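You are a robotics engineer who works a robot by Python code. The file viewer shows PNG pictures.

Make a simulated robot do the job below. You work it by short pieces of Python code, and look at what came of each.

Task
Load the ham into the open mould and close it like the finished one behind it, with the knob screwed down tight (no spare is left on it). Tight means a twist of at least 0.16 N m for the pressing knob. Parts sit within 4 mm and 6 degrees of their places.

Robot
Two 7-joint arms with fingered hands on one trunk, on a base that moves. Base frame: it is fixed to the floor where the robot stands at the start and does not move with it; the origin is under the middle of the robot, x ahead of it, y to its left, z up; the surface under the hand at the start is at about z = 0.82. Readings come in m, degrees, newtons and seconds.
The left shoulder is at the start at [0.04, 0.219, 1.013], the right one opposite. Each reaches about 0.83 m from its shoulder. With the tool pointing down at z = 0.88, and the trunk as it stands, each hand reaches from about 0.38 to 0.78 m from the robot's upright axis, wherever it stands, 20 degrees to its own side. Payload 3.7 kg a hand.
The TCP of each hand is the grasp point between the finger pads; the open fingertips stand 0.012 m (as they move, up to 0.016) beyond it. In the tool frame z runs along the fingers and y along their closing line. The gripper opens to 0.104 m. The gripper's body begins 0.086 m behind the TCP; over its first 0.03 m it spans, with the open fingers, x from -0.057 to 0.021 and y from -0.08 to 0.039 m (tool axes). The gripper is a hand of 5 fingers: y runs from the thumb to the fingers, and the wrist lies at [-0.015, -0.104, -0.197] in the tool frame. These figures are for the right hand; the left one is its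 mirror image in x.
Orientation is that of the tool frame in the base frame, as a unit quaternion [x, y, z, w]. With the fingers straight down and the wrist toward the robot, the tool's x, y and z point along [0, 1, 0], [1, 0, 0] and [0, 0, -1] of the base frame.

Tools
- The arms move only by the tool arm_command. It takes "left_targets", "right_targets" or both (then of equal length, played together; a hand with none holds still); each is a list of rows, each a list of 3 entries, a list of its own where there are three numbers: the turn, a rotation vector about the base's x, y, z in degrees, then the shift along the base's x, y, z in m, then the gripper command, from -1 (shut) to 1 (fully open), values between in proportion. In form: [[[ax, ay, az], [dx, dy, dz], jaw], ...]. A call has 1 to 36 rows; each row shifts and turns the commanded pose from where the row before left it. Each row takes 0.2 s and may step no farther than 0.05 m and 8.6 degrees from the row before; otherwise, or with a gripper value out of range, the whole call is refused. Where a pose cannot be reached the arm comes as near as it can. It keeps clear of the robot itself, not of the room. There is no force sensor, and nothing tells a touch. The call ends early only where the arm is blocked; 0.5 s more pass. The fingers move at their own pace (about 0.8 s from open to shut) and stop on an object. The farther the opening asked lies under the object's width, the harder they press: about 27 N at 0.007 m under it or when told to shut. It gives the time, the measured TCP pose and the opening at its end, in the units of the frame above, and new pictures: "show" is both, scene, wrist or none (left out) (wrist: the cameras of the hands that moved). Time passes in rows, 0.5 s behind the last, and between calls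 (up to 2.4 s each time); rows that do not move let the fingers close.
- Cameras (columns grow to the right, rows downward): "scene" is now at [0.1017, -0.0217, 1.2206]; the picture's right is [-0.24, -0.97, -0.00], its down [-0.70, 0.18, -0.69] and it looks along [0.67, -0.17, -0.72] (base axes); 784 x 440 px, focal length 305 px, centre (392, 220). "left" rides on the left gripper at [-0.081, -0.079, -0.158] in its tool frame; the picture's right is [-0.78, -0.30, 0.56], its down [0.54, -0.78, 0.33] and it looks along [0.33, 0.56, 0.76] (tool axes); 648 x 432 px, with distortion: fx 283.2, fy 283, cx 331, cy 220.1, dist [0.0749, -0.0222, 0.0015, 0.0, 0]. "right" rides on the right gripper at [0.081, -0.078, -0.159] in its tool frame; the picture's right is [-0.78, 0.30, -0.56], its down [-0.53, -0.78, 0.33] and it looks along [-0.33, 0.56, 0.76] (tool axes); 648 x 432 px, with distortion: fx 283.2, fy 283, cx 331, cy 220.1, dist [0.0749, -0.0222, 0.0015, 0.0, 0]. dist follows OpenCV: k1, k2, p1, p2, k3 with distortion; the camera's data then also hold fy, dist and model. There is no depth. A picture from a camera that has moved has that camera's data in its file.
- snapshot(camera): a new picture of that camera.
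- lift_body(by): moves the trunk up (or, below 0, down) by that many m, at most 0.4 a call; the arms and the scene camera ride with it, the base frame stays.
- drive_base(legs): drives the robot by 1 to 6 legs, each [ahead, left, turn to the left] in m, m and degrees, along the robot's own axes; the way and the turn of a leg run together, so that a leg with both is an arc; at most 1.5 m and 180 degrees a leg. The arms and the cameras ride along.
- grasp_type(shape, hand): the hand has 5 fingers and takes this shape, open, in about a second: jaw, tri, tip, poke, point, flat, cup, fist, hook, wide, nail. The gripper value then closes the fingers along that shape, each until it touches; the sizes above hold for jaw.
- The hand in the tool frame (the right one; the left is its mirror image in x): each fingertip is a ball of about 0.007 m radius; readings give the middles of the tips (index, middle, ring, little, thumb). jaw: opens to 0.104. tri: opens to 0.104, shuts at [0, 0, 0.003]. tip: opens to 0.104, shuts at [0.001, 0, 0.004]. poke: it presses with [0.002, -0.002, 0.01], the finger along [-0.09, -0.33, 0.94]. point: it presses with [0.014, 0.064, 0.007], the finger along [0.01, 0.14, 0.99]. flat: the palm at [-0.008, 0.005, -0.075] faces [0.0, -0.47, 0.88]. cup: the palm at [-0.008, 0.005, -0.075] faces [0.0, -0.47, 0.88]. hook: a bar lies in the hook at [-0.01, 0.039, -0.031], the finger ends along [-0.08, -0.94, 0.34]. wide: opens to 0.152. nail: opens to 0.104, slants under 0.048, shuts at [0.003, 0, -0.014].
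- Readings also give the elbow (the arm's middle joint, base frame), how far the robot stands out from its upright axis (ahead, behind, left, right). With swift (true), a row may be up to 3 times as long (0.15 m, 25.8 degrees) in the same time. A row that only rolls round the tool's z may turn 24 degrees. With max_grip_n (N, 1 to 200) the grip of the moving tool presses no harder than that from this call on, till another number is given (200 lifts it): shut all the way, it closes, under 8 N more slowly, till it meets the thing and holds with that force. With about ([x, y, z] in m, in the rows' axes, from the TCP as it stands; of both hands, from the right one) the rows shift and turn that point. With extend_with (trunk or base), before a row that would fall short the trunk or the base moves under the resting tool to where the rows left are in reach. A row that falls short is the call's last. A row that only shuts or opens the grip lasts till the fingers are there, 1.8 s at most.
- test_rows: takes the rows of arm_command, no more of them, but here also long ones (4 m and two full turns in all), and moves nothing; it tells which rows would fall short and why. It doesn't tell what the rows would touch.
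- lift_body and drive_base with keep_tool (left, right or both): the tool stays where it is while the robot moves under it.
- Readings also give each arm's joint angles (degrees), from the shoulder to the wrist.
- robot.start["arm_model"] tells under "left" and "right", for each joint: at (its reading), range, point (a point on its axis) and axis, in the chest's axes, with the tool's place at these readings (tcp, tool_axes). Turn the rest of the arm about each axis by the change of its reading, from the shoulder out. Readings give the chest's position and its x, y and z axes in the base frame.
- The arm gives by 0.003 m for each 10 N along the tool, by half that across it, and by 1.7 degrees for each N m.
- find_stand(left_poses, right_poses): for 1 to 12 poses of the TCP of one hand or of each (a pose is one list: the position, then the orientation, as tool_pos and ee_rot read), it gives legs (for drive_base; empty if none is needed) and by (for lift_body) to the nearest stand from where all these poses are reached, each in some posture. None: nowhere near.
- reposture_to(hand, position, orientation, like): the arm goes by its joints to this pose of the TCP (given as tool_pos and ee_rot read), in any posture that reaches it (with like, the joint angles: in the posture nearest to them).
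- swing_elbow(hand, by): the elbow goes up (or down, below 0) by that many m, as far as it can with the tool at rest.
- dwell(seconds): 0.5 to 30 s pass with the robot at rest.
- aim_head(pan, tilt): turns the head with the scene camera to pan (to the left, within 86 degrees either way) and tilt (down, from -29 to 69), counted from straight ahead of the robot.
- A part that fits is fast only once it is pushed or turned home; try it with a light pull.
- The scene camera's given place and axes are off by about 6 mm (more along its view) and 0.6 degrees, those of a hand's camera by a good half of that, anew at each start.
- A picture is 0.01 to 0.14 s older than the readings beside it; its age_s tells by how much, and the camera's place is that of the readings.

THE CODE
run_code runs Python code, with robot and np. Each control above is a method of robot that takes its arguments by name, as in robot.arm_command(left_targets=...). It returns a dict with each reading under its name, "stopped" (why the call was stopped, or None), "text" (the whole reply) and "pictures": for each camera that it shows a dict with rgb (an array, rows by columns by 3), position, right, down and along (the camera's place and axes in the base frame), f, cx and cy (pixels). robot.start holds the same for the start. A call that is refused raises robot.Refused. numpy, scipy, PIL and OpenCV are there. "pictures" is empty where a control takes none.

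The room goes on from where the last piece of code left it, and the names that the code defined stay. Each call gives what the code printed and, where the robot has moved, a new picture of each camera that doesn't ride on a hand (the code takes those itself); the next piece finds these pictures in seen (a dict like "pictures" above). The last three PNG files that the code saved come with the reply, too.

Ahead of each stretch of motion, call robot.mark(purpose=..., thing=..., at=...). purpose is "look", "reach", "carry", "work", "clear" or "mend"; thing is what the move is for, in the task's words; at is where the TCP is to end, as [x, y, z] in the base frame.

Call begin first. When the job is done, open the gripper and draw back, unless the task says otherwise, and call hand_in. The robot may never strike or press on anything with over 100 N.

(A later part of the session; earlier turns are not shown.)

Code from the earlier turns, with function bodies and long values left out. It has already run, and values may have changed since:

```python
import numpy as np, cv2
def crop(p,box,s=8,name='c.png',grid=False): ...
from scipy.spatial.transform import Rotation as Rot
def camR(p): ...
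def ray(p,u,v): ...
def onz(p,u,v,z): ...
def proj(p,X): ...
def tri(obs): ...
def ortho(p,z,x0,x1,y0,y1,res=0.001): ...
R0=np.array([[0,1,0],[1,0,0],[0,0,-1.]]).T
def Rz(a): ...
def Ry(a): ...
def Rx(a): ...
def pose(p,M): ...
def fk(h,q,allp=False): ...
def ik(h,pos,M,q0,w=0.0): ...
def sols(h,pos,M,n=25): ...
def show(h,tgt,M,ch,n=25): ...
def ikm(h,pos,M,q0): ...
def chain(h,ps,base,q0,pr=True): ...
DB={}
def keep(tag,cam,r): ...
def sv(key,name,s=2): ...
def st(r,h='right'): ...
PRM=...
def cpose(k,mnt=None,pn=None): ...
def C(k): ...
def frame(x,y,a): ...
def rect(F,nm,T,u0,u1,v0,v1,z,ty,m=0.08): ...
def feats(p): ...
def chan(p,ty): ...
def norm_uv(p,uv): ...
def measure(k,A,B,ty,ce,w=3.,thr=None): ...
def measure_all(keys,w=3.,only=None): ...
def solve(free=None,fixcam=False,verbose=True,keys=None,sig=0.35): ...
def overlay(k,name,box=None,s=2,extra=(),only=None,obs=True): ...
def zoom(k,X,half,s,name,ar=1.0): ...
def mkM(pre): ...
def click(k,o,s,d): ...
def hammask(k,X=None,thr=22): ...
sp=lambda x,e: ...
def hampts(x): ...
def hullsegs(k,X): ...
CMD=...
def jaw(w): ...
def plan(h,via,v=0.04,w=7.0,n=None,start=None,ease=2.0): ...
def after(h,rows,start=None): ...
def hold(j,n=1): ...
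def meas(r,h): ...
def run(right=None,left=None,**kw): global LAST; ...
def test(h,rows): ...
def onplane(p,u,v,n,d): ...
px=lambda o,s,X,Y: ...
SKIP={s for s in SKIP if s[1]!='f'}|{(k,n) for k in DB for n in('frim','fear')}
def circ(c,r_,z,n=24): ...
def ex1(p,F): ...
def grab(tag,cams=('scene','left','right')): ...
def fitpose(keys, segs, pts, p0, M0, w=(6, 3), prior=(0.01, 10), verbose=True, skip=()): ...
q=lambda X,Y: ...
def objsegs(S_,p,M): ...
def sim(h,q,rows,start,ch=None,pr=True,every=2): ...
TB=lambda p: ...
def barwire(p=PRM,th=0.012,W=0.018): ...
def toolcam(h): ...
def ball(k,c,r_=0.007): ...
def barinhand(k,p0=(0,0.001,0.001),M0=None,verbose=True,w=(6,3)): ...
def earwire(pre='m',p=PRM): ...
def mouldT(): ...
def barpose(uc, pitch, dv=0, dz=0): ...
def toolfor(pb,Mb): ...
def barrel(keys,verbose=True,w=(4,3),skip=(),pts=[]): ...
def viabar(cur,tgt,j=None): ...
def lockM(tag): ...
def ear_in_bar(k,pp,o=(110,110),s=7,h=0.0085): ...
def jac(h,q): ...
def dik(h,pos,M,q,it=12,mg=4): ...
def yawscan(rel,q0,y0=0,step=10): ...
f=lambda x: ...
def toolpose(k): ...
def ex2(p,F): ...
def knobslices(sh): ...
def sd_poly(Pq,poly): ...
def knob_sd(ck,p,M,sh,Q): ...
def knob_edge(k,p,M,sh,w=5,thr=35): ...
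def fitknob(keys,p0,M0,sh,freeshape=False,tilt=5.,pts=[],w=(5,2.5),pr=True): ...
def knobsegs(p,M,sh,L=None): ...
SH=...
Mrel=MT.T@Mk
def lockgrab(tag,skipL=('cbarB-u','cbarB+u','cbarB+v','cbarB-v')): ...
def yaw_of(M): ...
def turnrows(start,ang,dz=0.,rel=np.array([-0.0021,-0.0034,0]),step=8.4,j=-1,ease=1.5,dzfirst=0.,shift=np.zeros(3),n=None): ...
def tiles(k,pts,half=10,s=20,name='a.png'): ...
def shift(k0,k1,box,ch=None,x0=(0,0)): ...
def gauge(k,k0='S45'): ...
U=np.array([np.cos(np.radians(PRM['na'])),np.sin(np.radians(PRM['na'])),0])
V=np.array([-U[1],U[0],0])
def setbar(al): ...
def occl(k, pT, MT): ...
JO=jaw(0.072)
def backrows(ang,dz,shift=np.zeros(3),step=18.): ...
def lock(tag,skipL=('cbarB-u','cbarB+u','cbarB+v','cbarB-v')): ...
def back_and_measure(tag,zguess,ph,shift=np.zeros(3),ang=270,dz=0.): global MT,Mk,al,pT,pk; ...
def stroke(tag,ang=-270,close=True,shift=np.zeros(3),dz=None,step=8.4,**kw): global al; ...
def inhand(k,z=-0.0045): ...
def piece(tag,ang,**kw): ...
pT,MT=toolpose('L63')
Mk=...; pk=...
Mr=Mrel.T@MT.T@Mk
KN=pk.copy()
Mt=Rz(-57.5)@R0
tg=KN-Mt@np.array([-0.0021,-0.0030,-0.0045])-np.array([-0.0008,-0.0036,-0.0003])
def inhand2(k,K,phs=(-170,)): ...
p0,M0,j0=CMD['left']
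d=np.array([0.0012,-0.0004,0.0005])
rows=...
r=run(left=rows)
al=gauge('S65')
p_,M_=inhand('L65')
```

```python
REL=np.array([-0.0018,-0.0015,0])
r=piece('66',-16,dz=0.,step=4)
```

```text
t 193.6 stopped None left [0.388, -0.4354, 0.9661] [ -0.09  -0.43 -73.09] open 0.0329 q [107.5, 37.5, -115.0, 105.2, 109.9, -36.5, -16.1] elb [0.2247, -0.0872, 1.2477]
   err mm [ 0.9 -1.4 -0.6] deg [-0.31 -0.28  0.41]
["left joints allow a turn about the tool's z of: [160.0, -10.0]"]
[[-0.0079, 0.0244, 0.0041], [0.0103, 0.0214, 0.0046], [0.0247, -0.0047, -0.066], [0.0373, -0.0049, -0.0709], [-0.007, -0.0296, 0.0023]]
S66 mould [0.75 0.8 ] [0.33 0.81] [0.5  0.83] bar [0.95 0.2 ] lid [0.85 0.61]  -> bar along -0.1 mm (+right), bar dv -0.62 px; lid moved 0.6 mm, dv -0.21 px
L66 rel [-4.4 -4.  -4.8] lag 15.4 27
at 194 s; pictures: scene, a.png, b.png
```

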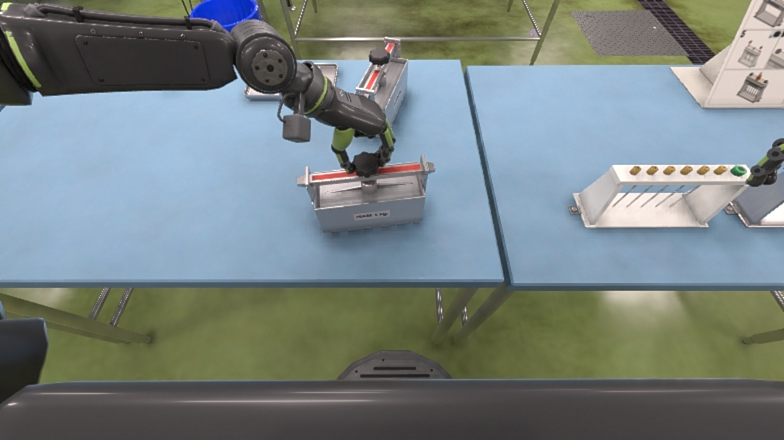

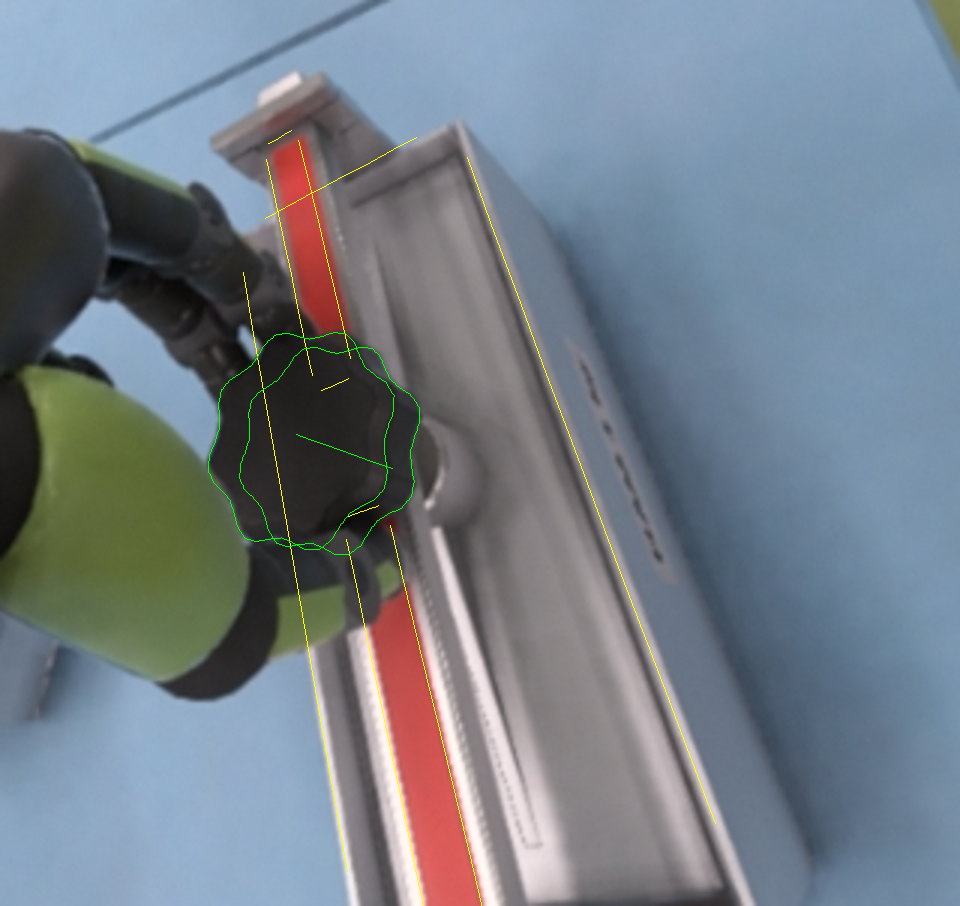

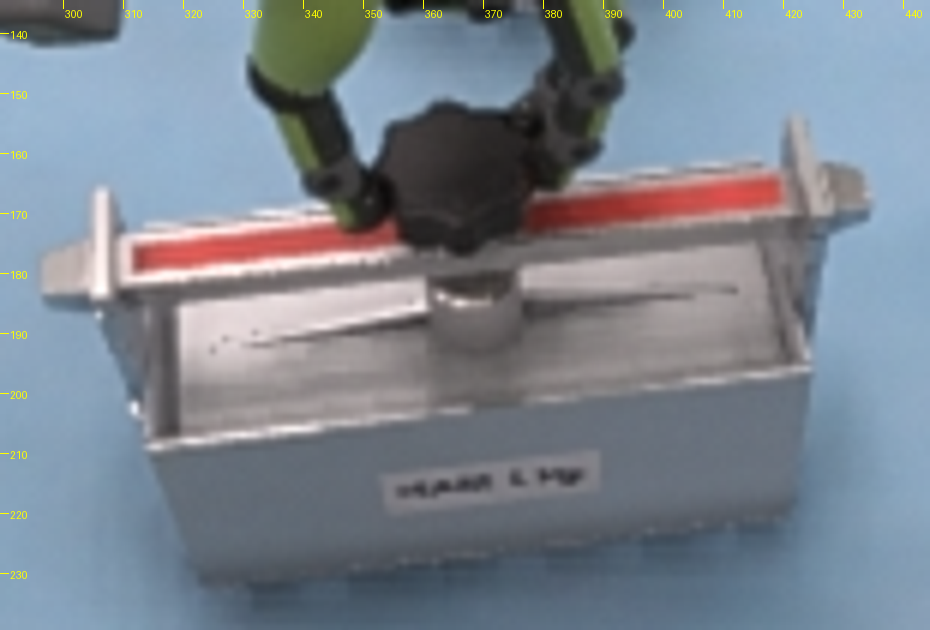

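```python
p0,M0,_=CMD['left']
up=p0+[0,0,0.06]
robot.mark(purpose='clear',thing='pressing knob',at=[float(x) for x in up])
rows=[[[0,0,0],[0,0,0],JO]]+plan('left',[(up,M0,JO)],v=0.018,start=(p0,M0,JO),ease=1.5)
r=run(left=rows); grab('67',('scene','left')); al=gauge('S67'); setbar(al)
overlay('L67','a.png',(270,100,530,432),4,only=['cbar','nrim'])
crop(DB['S67'],(290,135,445,240),8,'b.png',True)
```

```text
t 196.0 stopped None left [0.3852, -0.435, 1.0255] [ -0.09  -0.26 -73.9 ] open 0.0715 q [112.5, 38.6, -110.3, 104.6, 116.2, -44.1, -17.7] elb [0.2126, -0.0845, 1.2696]
   err mm [-1.9 -1.  -1.2] deg [-0.21 -0.15 -0.4 ]
["left joints allow a turn about the tool's z of: [150.0, -200.0]"]
S67 mould [0.52 0.86] [0.3  0.75] [0.59 0.63] bar [0.89 0.64] lid [0.76 0.6 ]  -> bar along -0.1 mm (+right), bar dv -0.11 px; lid moved 0.6 mm, dv -0.14 px
at 196 s; pictures: scene, a.png, b.png
```

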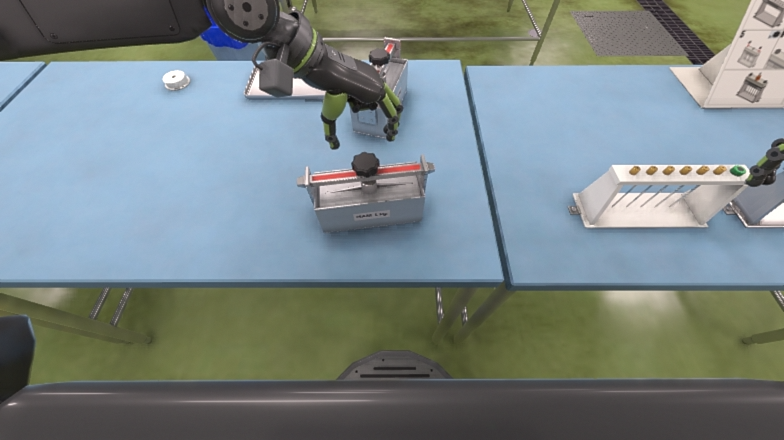

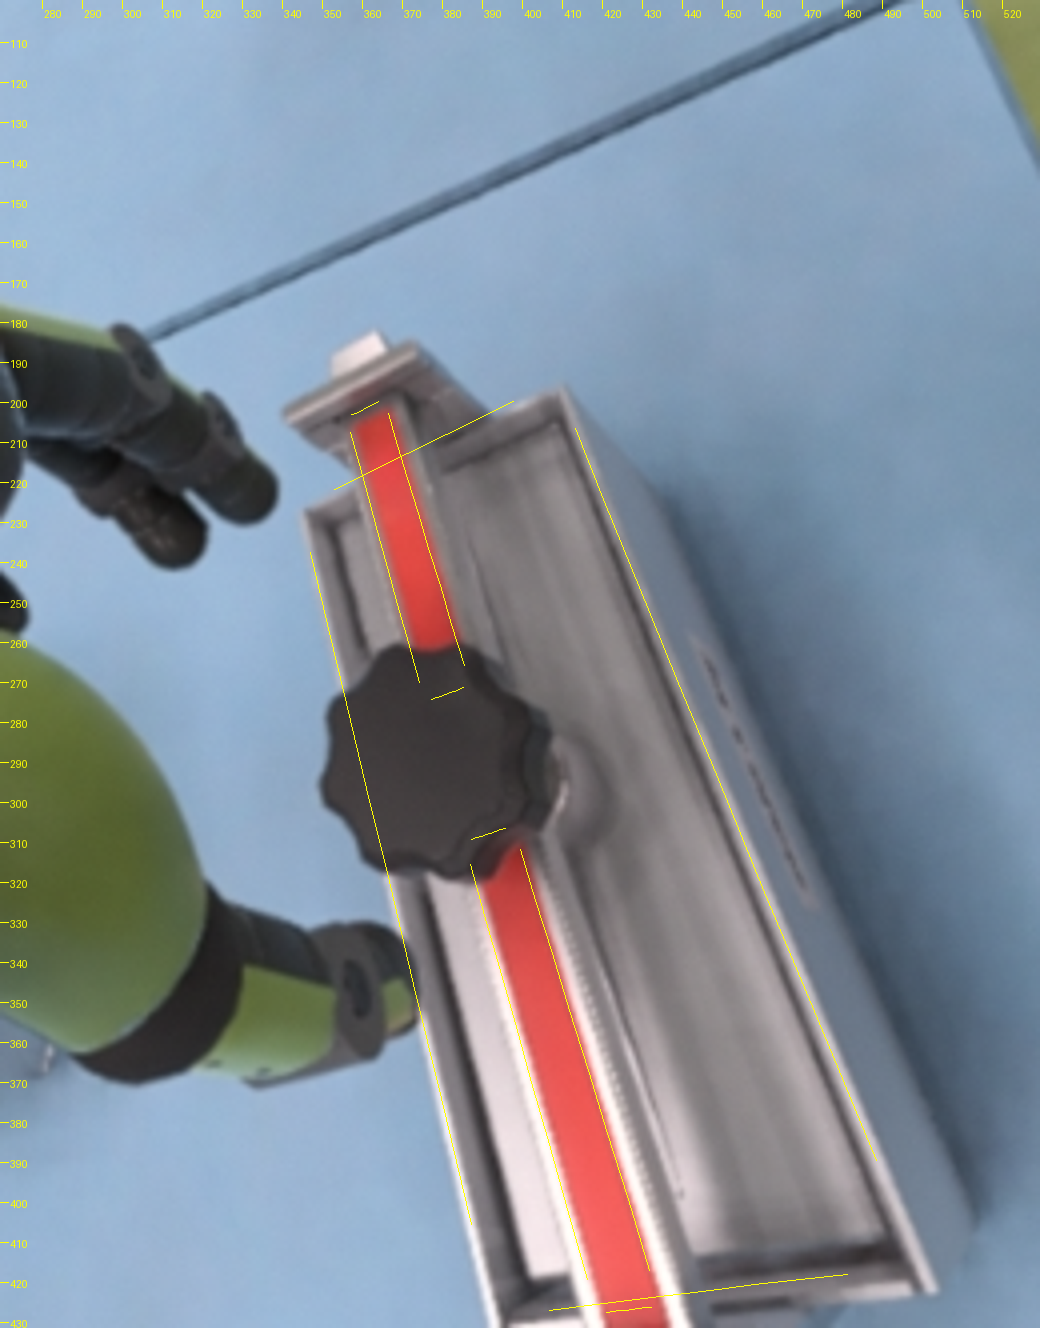

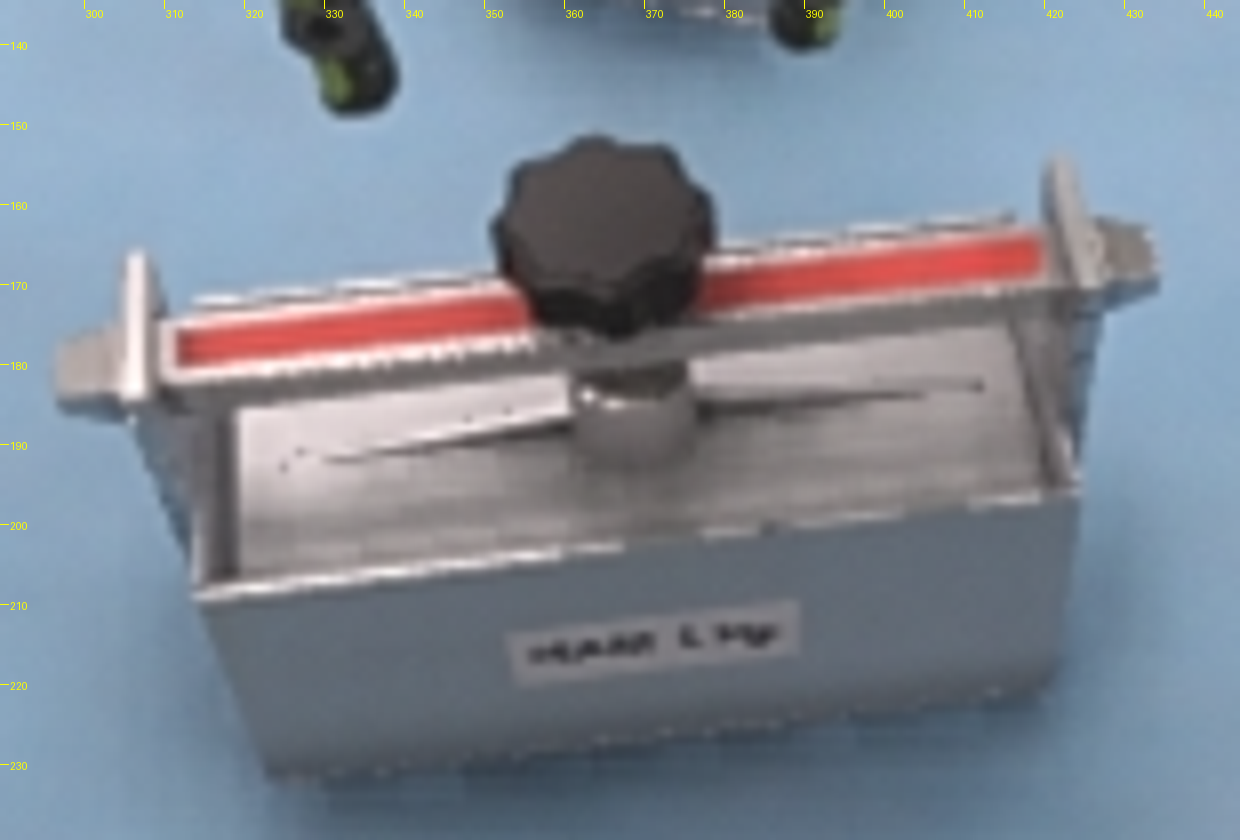

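```python
click('L67',(270,100),4,{'nr++':(301,513),'nr+-':(565,385),'nr--':(940,1294)})
for e in ('cbarA-u','cbarB+u','cbarB-u','nrim+u','nrim-u'): SKIP.add(('L67',e))
for e in ['nrim+u','nrim-u','nrim+v']: SKIP.add(('S67',e))
for w in (3,2.):
    measure_all(['L67','S67'],w,only=['nrim','cbar']); solve(free=['cx','cy','ca','cz'],fixcam=True,keys=['L67','S67'],verbose=False)
print({k:round(PRM[k],4) for k in('cx','cy','ca','cz','nx','ny','na')})
N0=np.array([PRM['nx'],PRM['ny'],0])
d=np.array([PRM['cx'],PRM['cy'],0])-N0; print('bar along %.1f across %.1f'%(d@U*1e3,d@V*1e3))
pk,Mk,sh,Qs=fitknob(['L67','S67'],np.array([PRM['cx'],PRM['cy'],0.971]),Rz(-171),SH,w=(4,2.5,2),tilt=1.5)
def lidwire(a,b,z):
    c=N0+a*U+b*V+[0,0,z]; P=[c+su*PRM['lL']/2*U+sv_*PRM['lW']/2*V for su,sv_ in((1,1),(1,-1),(-1,-1),(-1,1))]
    return list(zip(P,P[1:]+P[:1]))
overlay('L67','a.png',(300,160,530,432),5,only=['far'],extra=lidwire(0,0,0.8965))
for k in('L58','L61'):
    pass
overlay('L60','b.png',(270,170,570,432),4,only=['far'],extra=lidwire(0,0,0.8965))
overlay('S67','c.png',(290,135,445,240),8,only=['far'],extra=lidwire(0,0,0.8965))
```

```text
{'cx': np.float64(0.3835), 'cy': np.float64(-0.4356), 'ca': np.float64(-82.0897), 'cz': np.float64(0.9428), 'nx': np.float64(0.3839), 'ny': np.float64(-0.4352), 'na': np.float64(-82.0482)}
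bar along 0.4 across -0.5
{'L67': 75, 'S67': 80} med 0.25 p [ 0.3833 -0.4352  0.9697] axis [-0.0246 -0.0132  0.9996] phase -170.1 sd [0.24 0.16 0.43 0.96 0.98 0.58]
at 196 s; pictures: a.png, b.png, c.png
```

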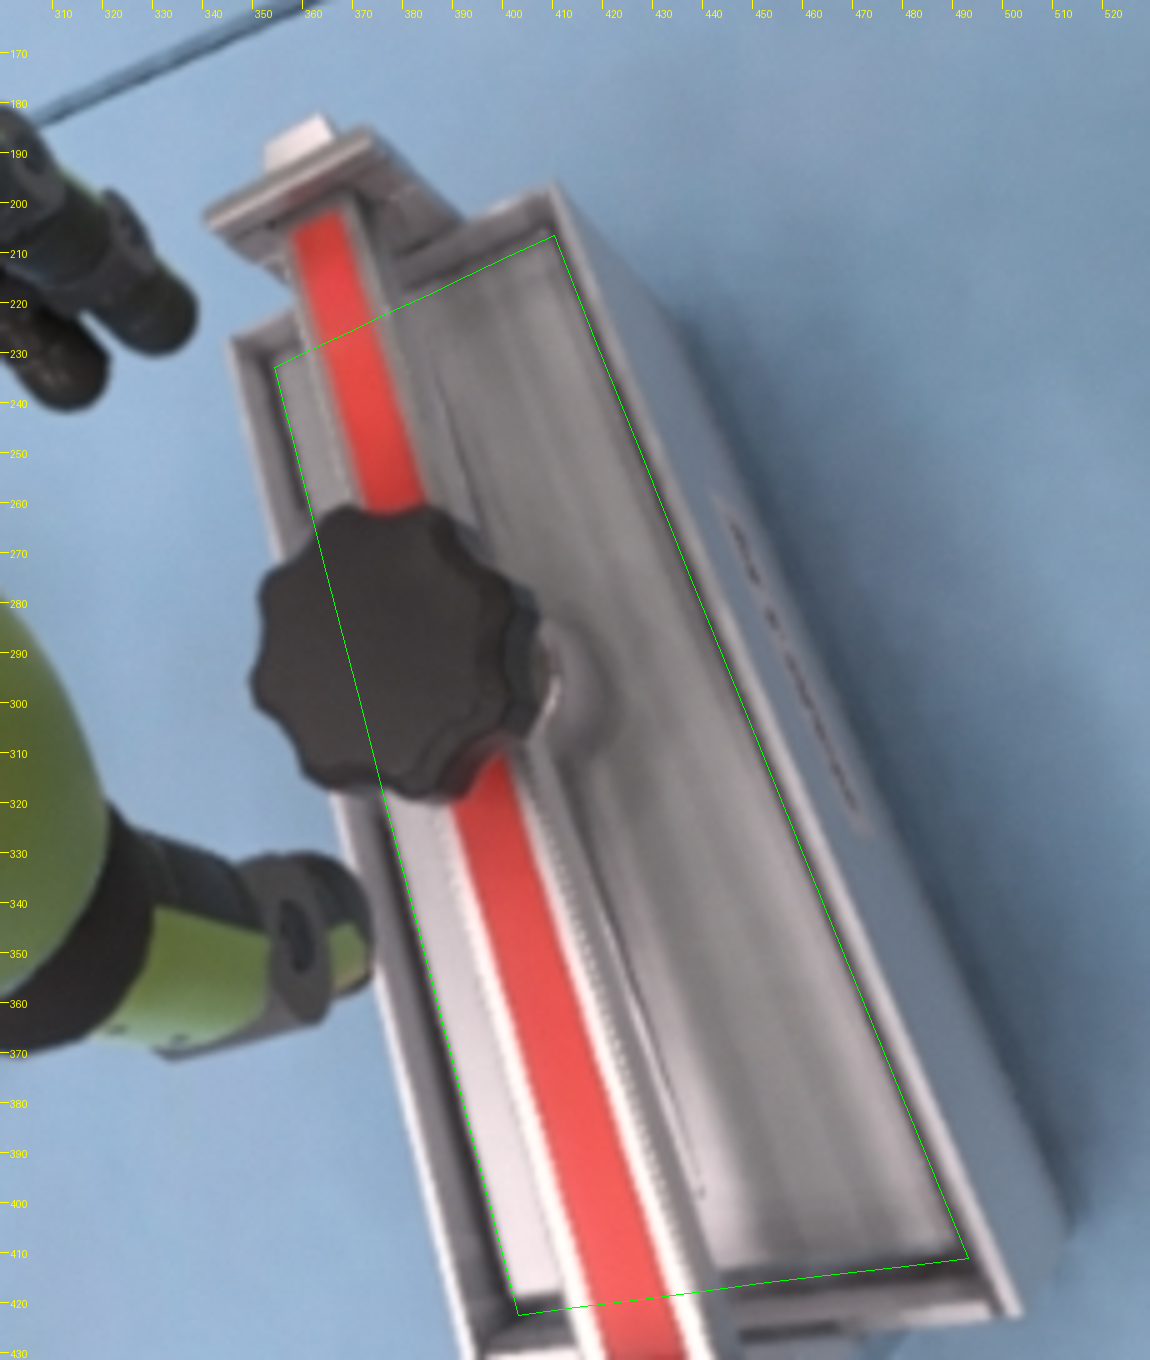

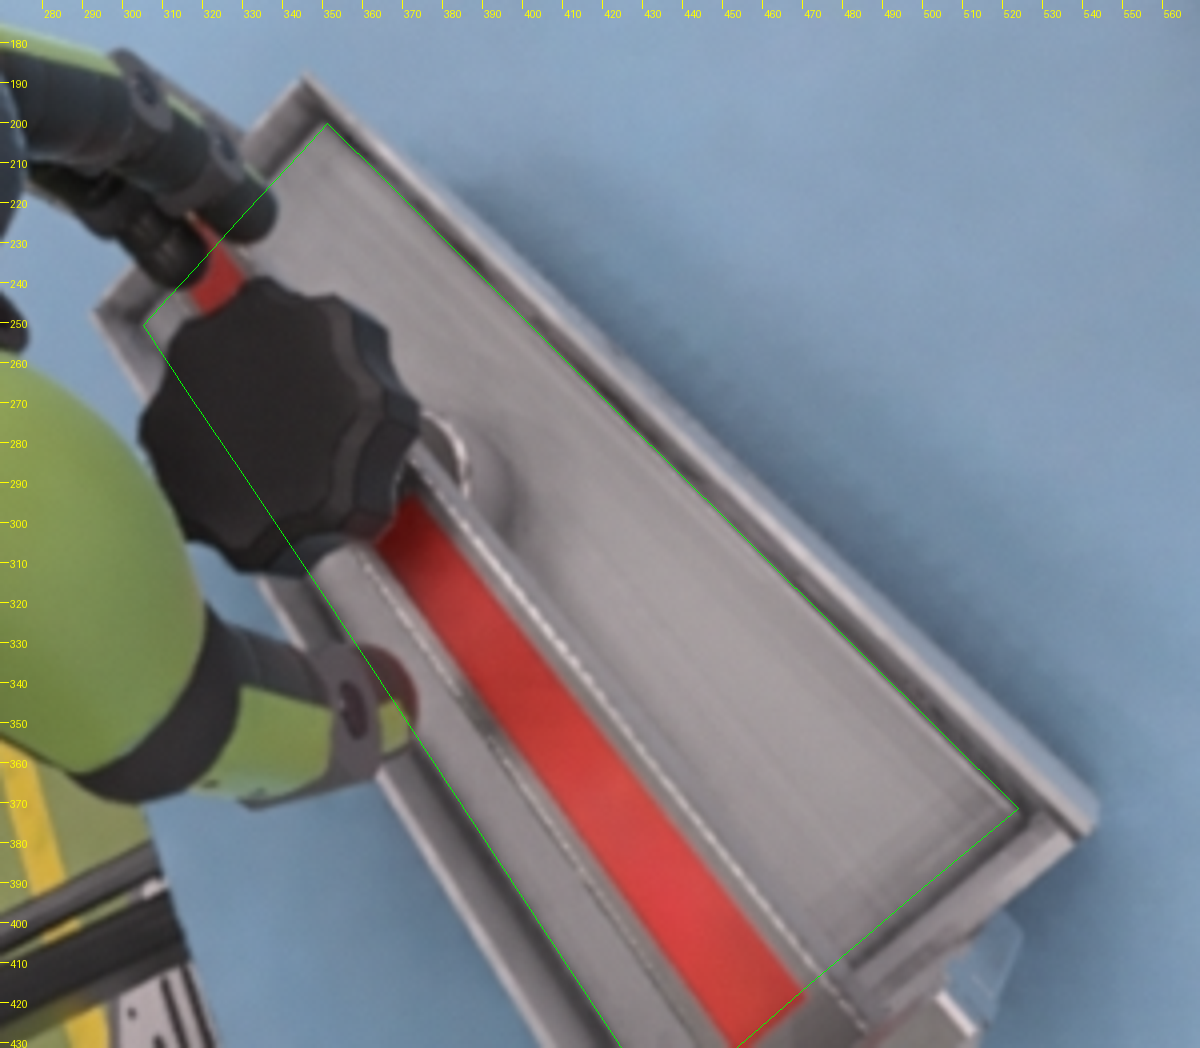

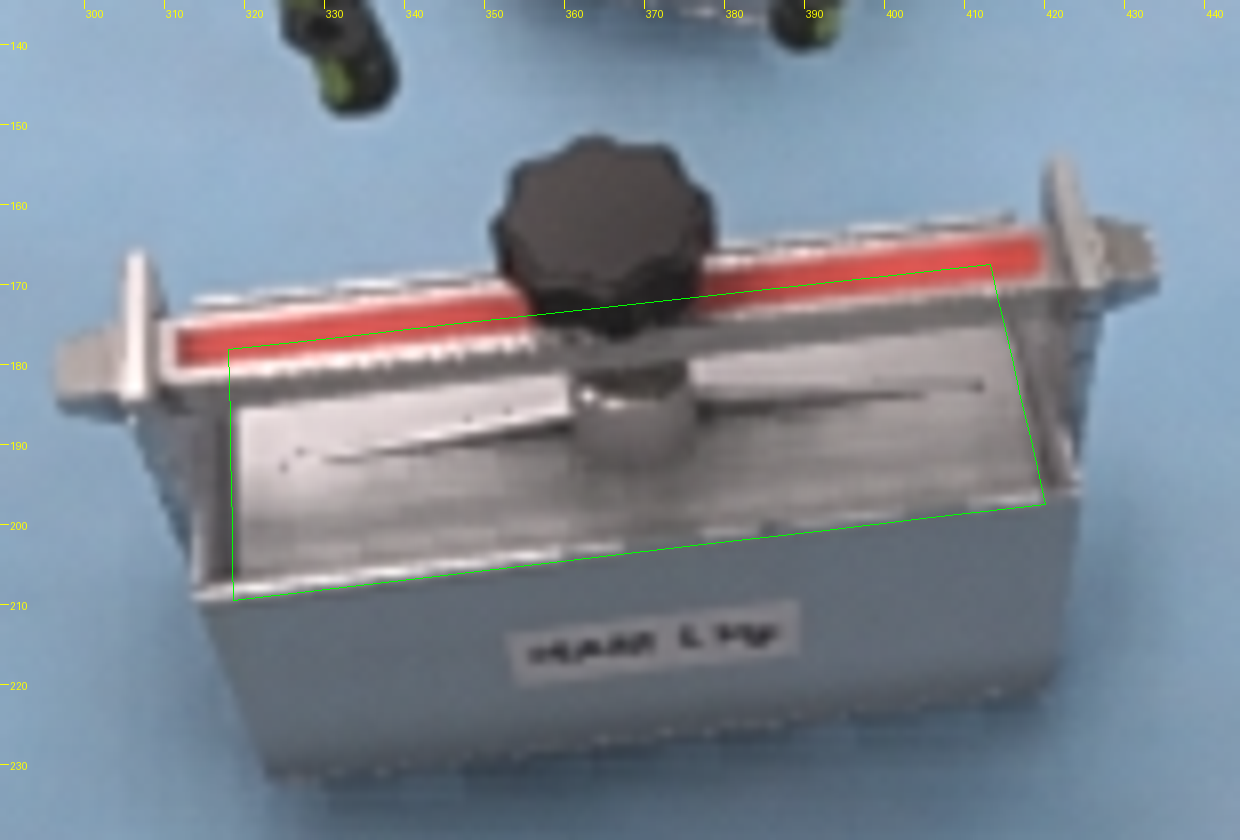

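```python
p0,M0,_=CMD['left']
tg=np.array([0.36,-0.25,1.09])
rows=plan('left',[(p0+[-0.003,0.02,0.03],M0,JO),(tg,Rz(-50)@R0,1.0)],v=0.035,w=6)
t=robot.test_rows(left_targets=rows); print(t['text'].split('\n')[0])
if 'every row is in reach' in t['text']:
    robot.mark(purpose='clear',thing='closed mould',at=[float(x) for x in tg])
    r=run(left=rows); grab('68',('scene',)); gauge('S68')
    crop(DB['S68'],(140,20,520,260),3,'a.png',True)
```

```text
every row is in reach
t 198.8 stopped None left [0.3581, -0.2505, 1.0899] [ -0.17   0.   -50.48] open 0.0983 q [128.0, 69.3, -113.1, 114.2, 112.3, -59.7, -8.5] elb [0.0784, 0.0249, 1.247]
   err mm [-1.9 -0.5 -0.1] deg [-0.15  0.07 -0.48]
["left joints allow a turn about the tool's z of: [160.0, -180.0]"]
S68 mould [0.94 0.54] [1.07 0.4 ] [0.92 0.56] bar [0.9  0.34] lid [1.26 0.28]  -> bar along -1.0 mm (+right), bar dv -0.16 px; lid moved 0.5 mm, dv -0.22 px
at 199 s; pictures: scene, a.png
```

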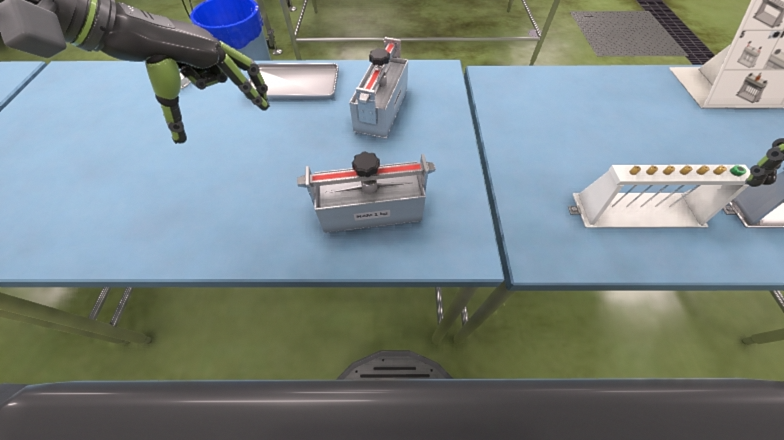

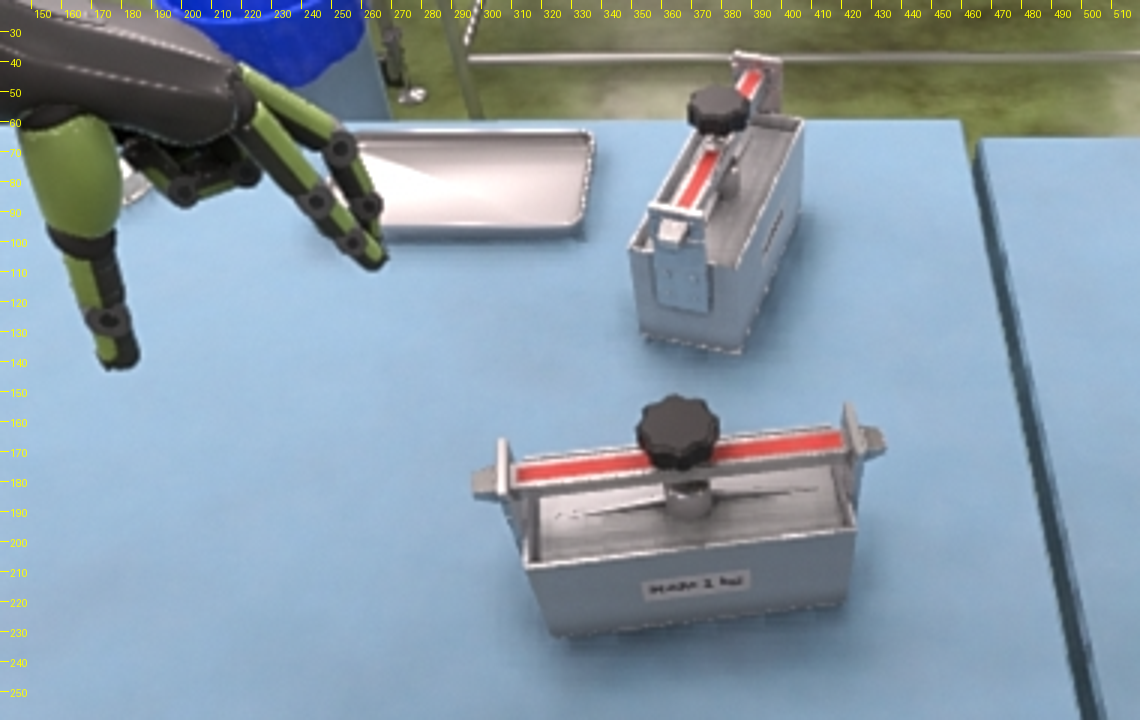

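```python
LAST=robot.dwell(seconds=4)
grab('69',('scene','left')); gauge('S69')
print('bar/mould shift 68->69',shift('S68','S69',(308,171,325,183),'r').round(2),shift('S68','S69',(349,205,393,223)).round(2))
zoom('L69',np.array([0.3835,-0.4352,0.92]),110,4,'a.png',1.2)
```

```text
S69 mould [0.98 0.5 ] [1.07 0.45] [0.83 0.33] bar [1.03 0.31] lid [1.27 0.33]  -> bar along -0.8 mm (+right), bar dv -0.11 px; lid moved 0.6 mm, dv -0.09 px
bar/mould shift 68->69 [ 0.13 -0.03] [-0.01 -0.06]
L69 (294, 50, 558, 270) 4
at 203 s; pictures: scene, a.png
```

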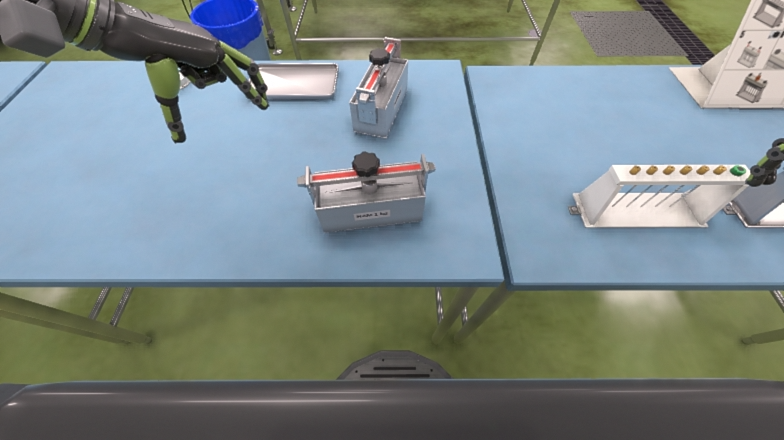

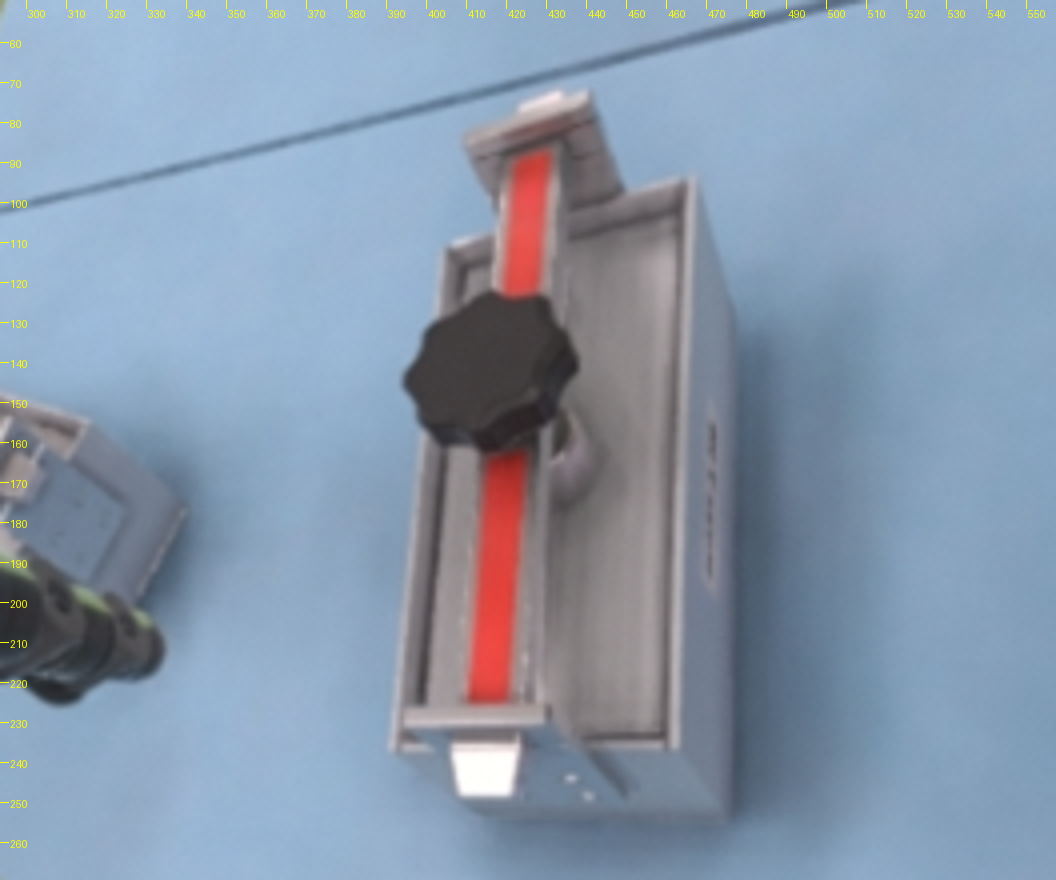

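Request:
hand_in()

```text
Handed in.
```

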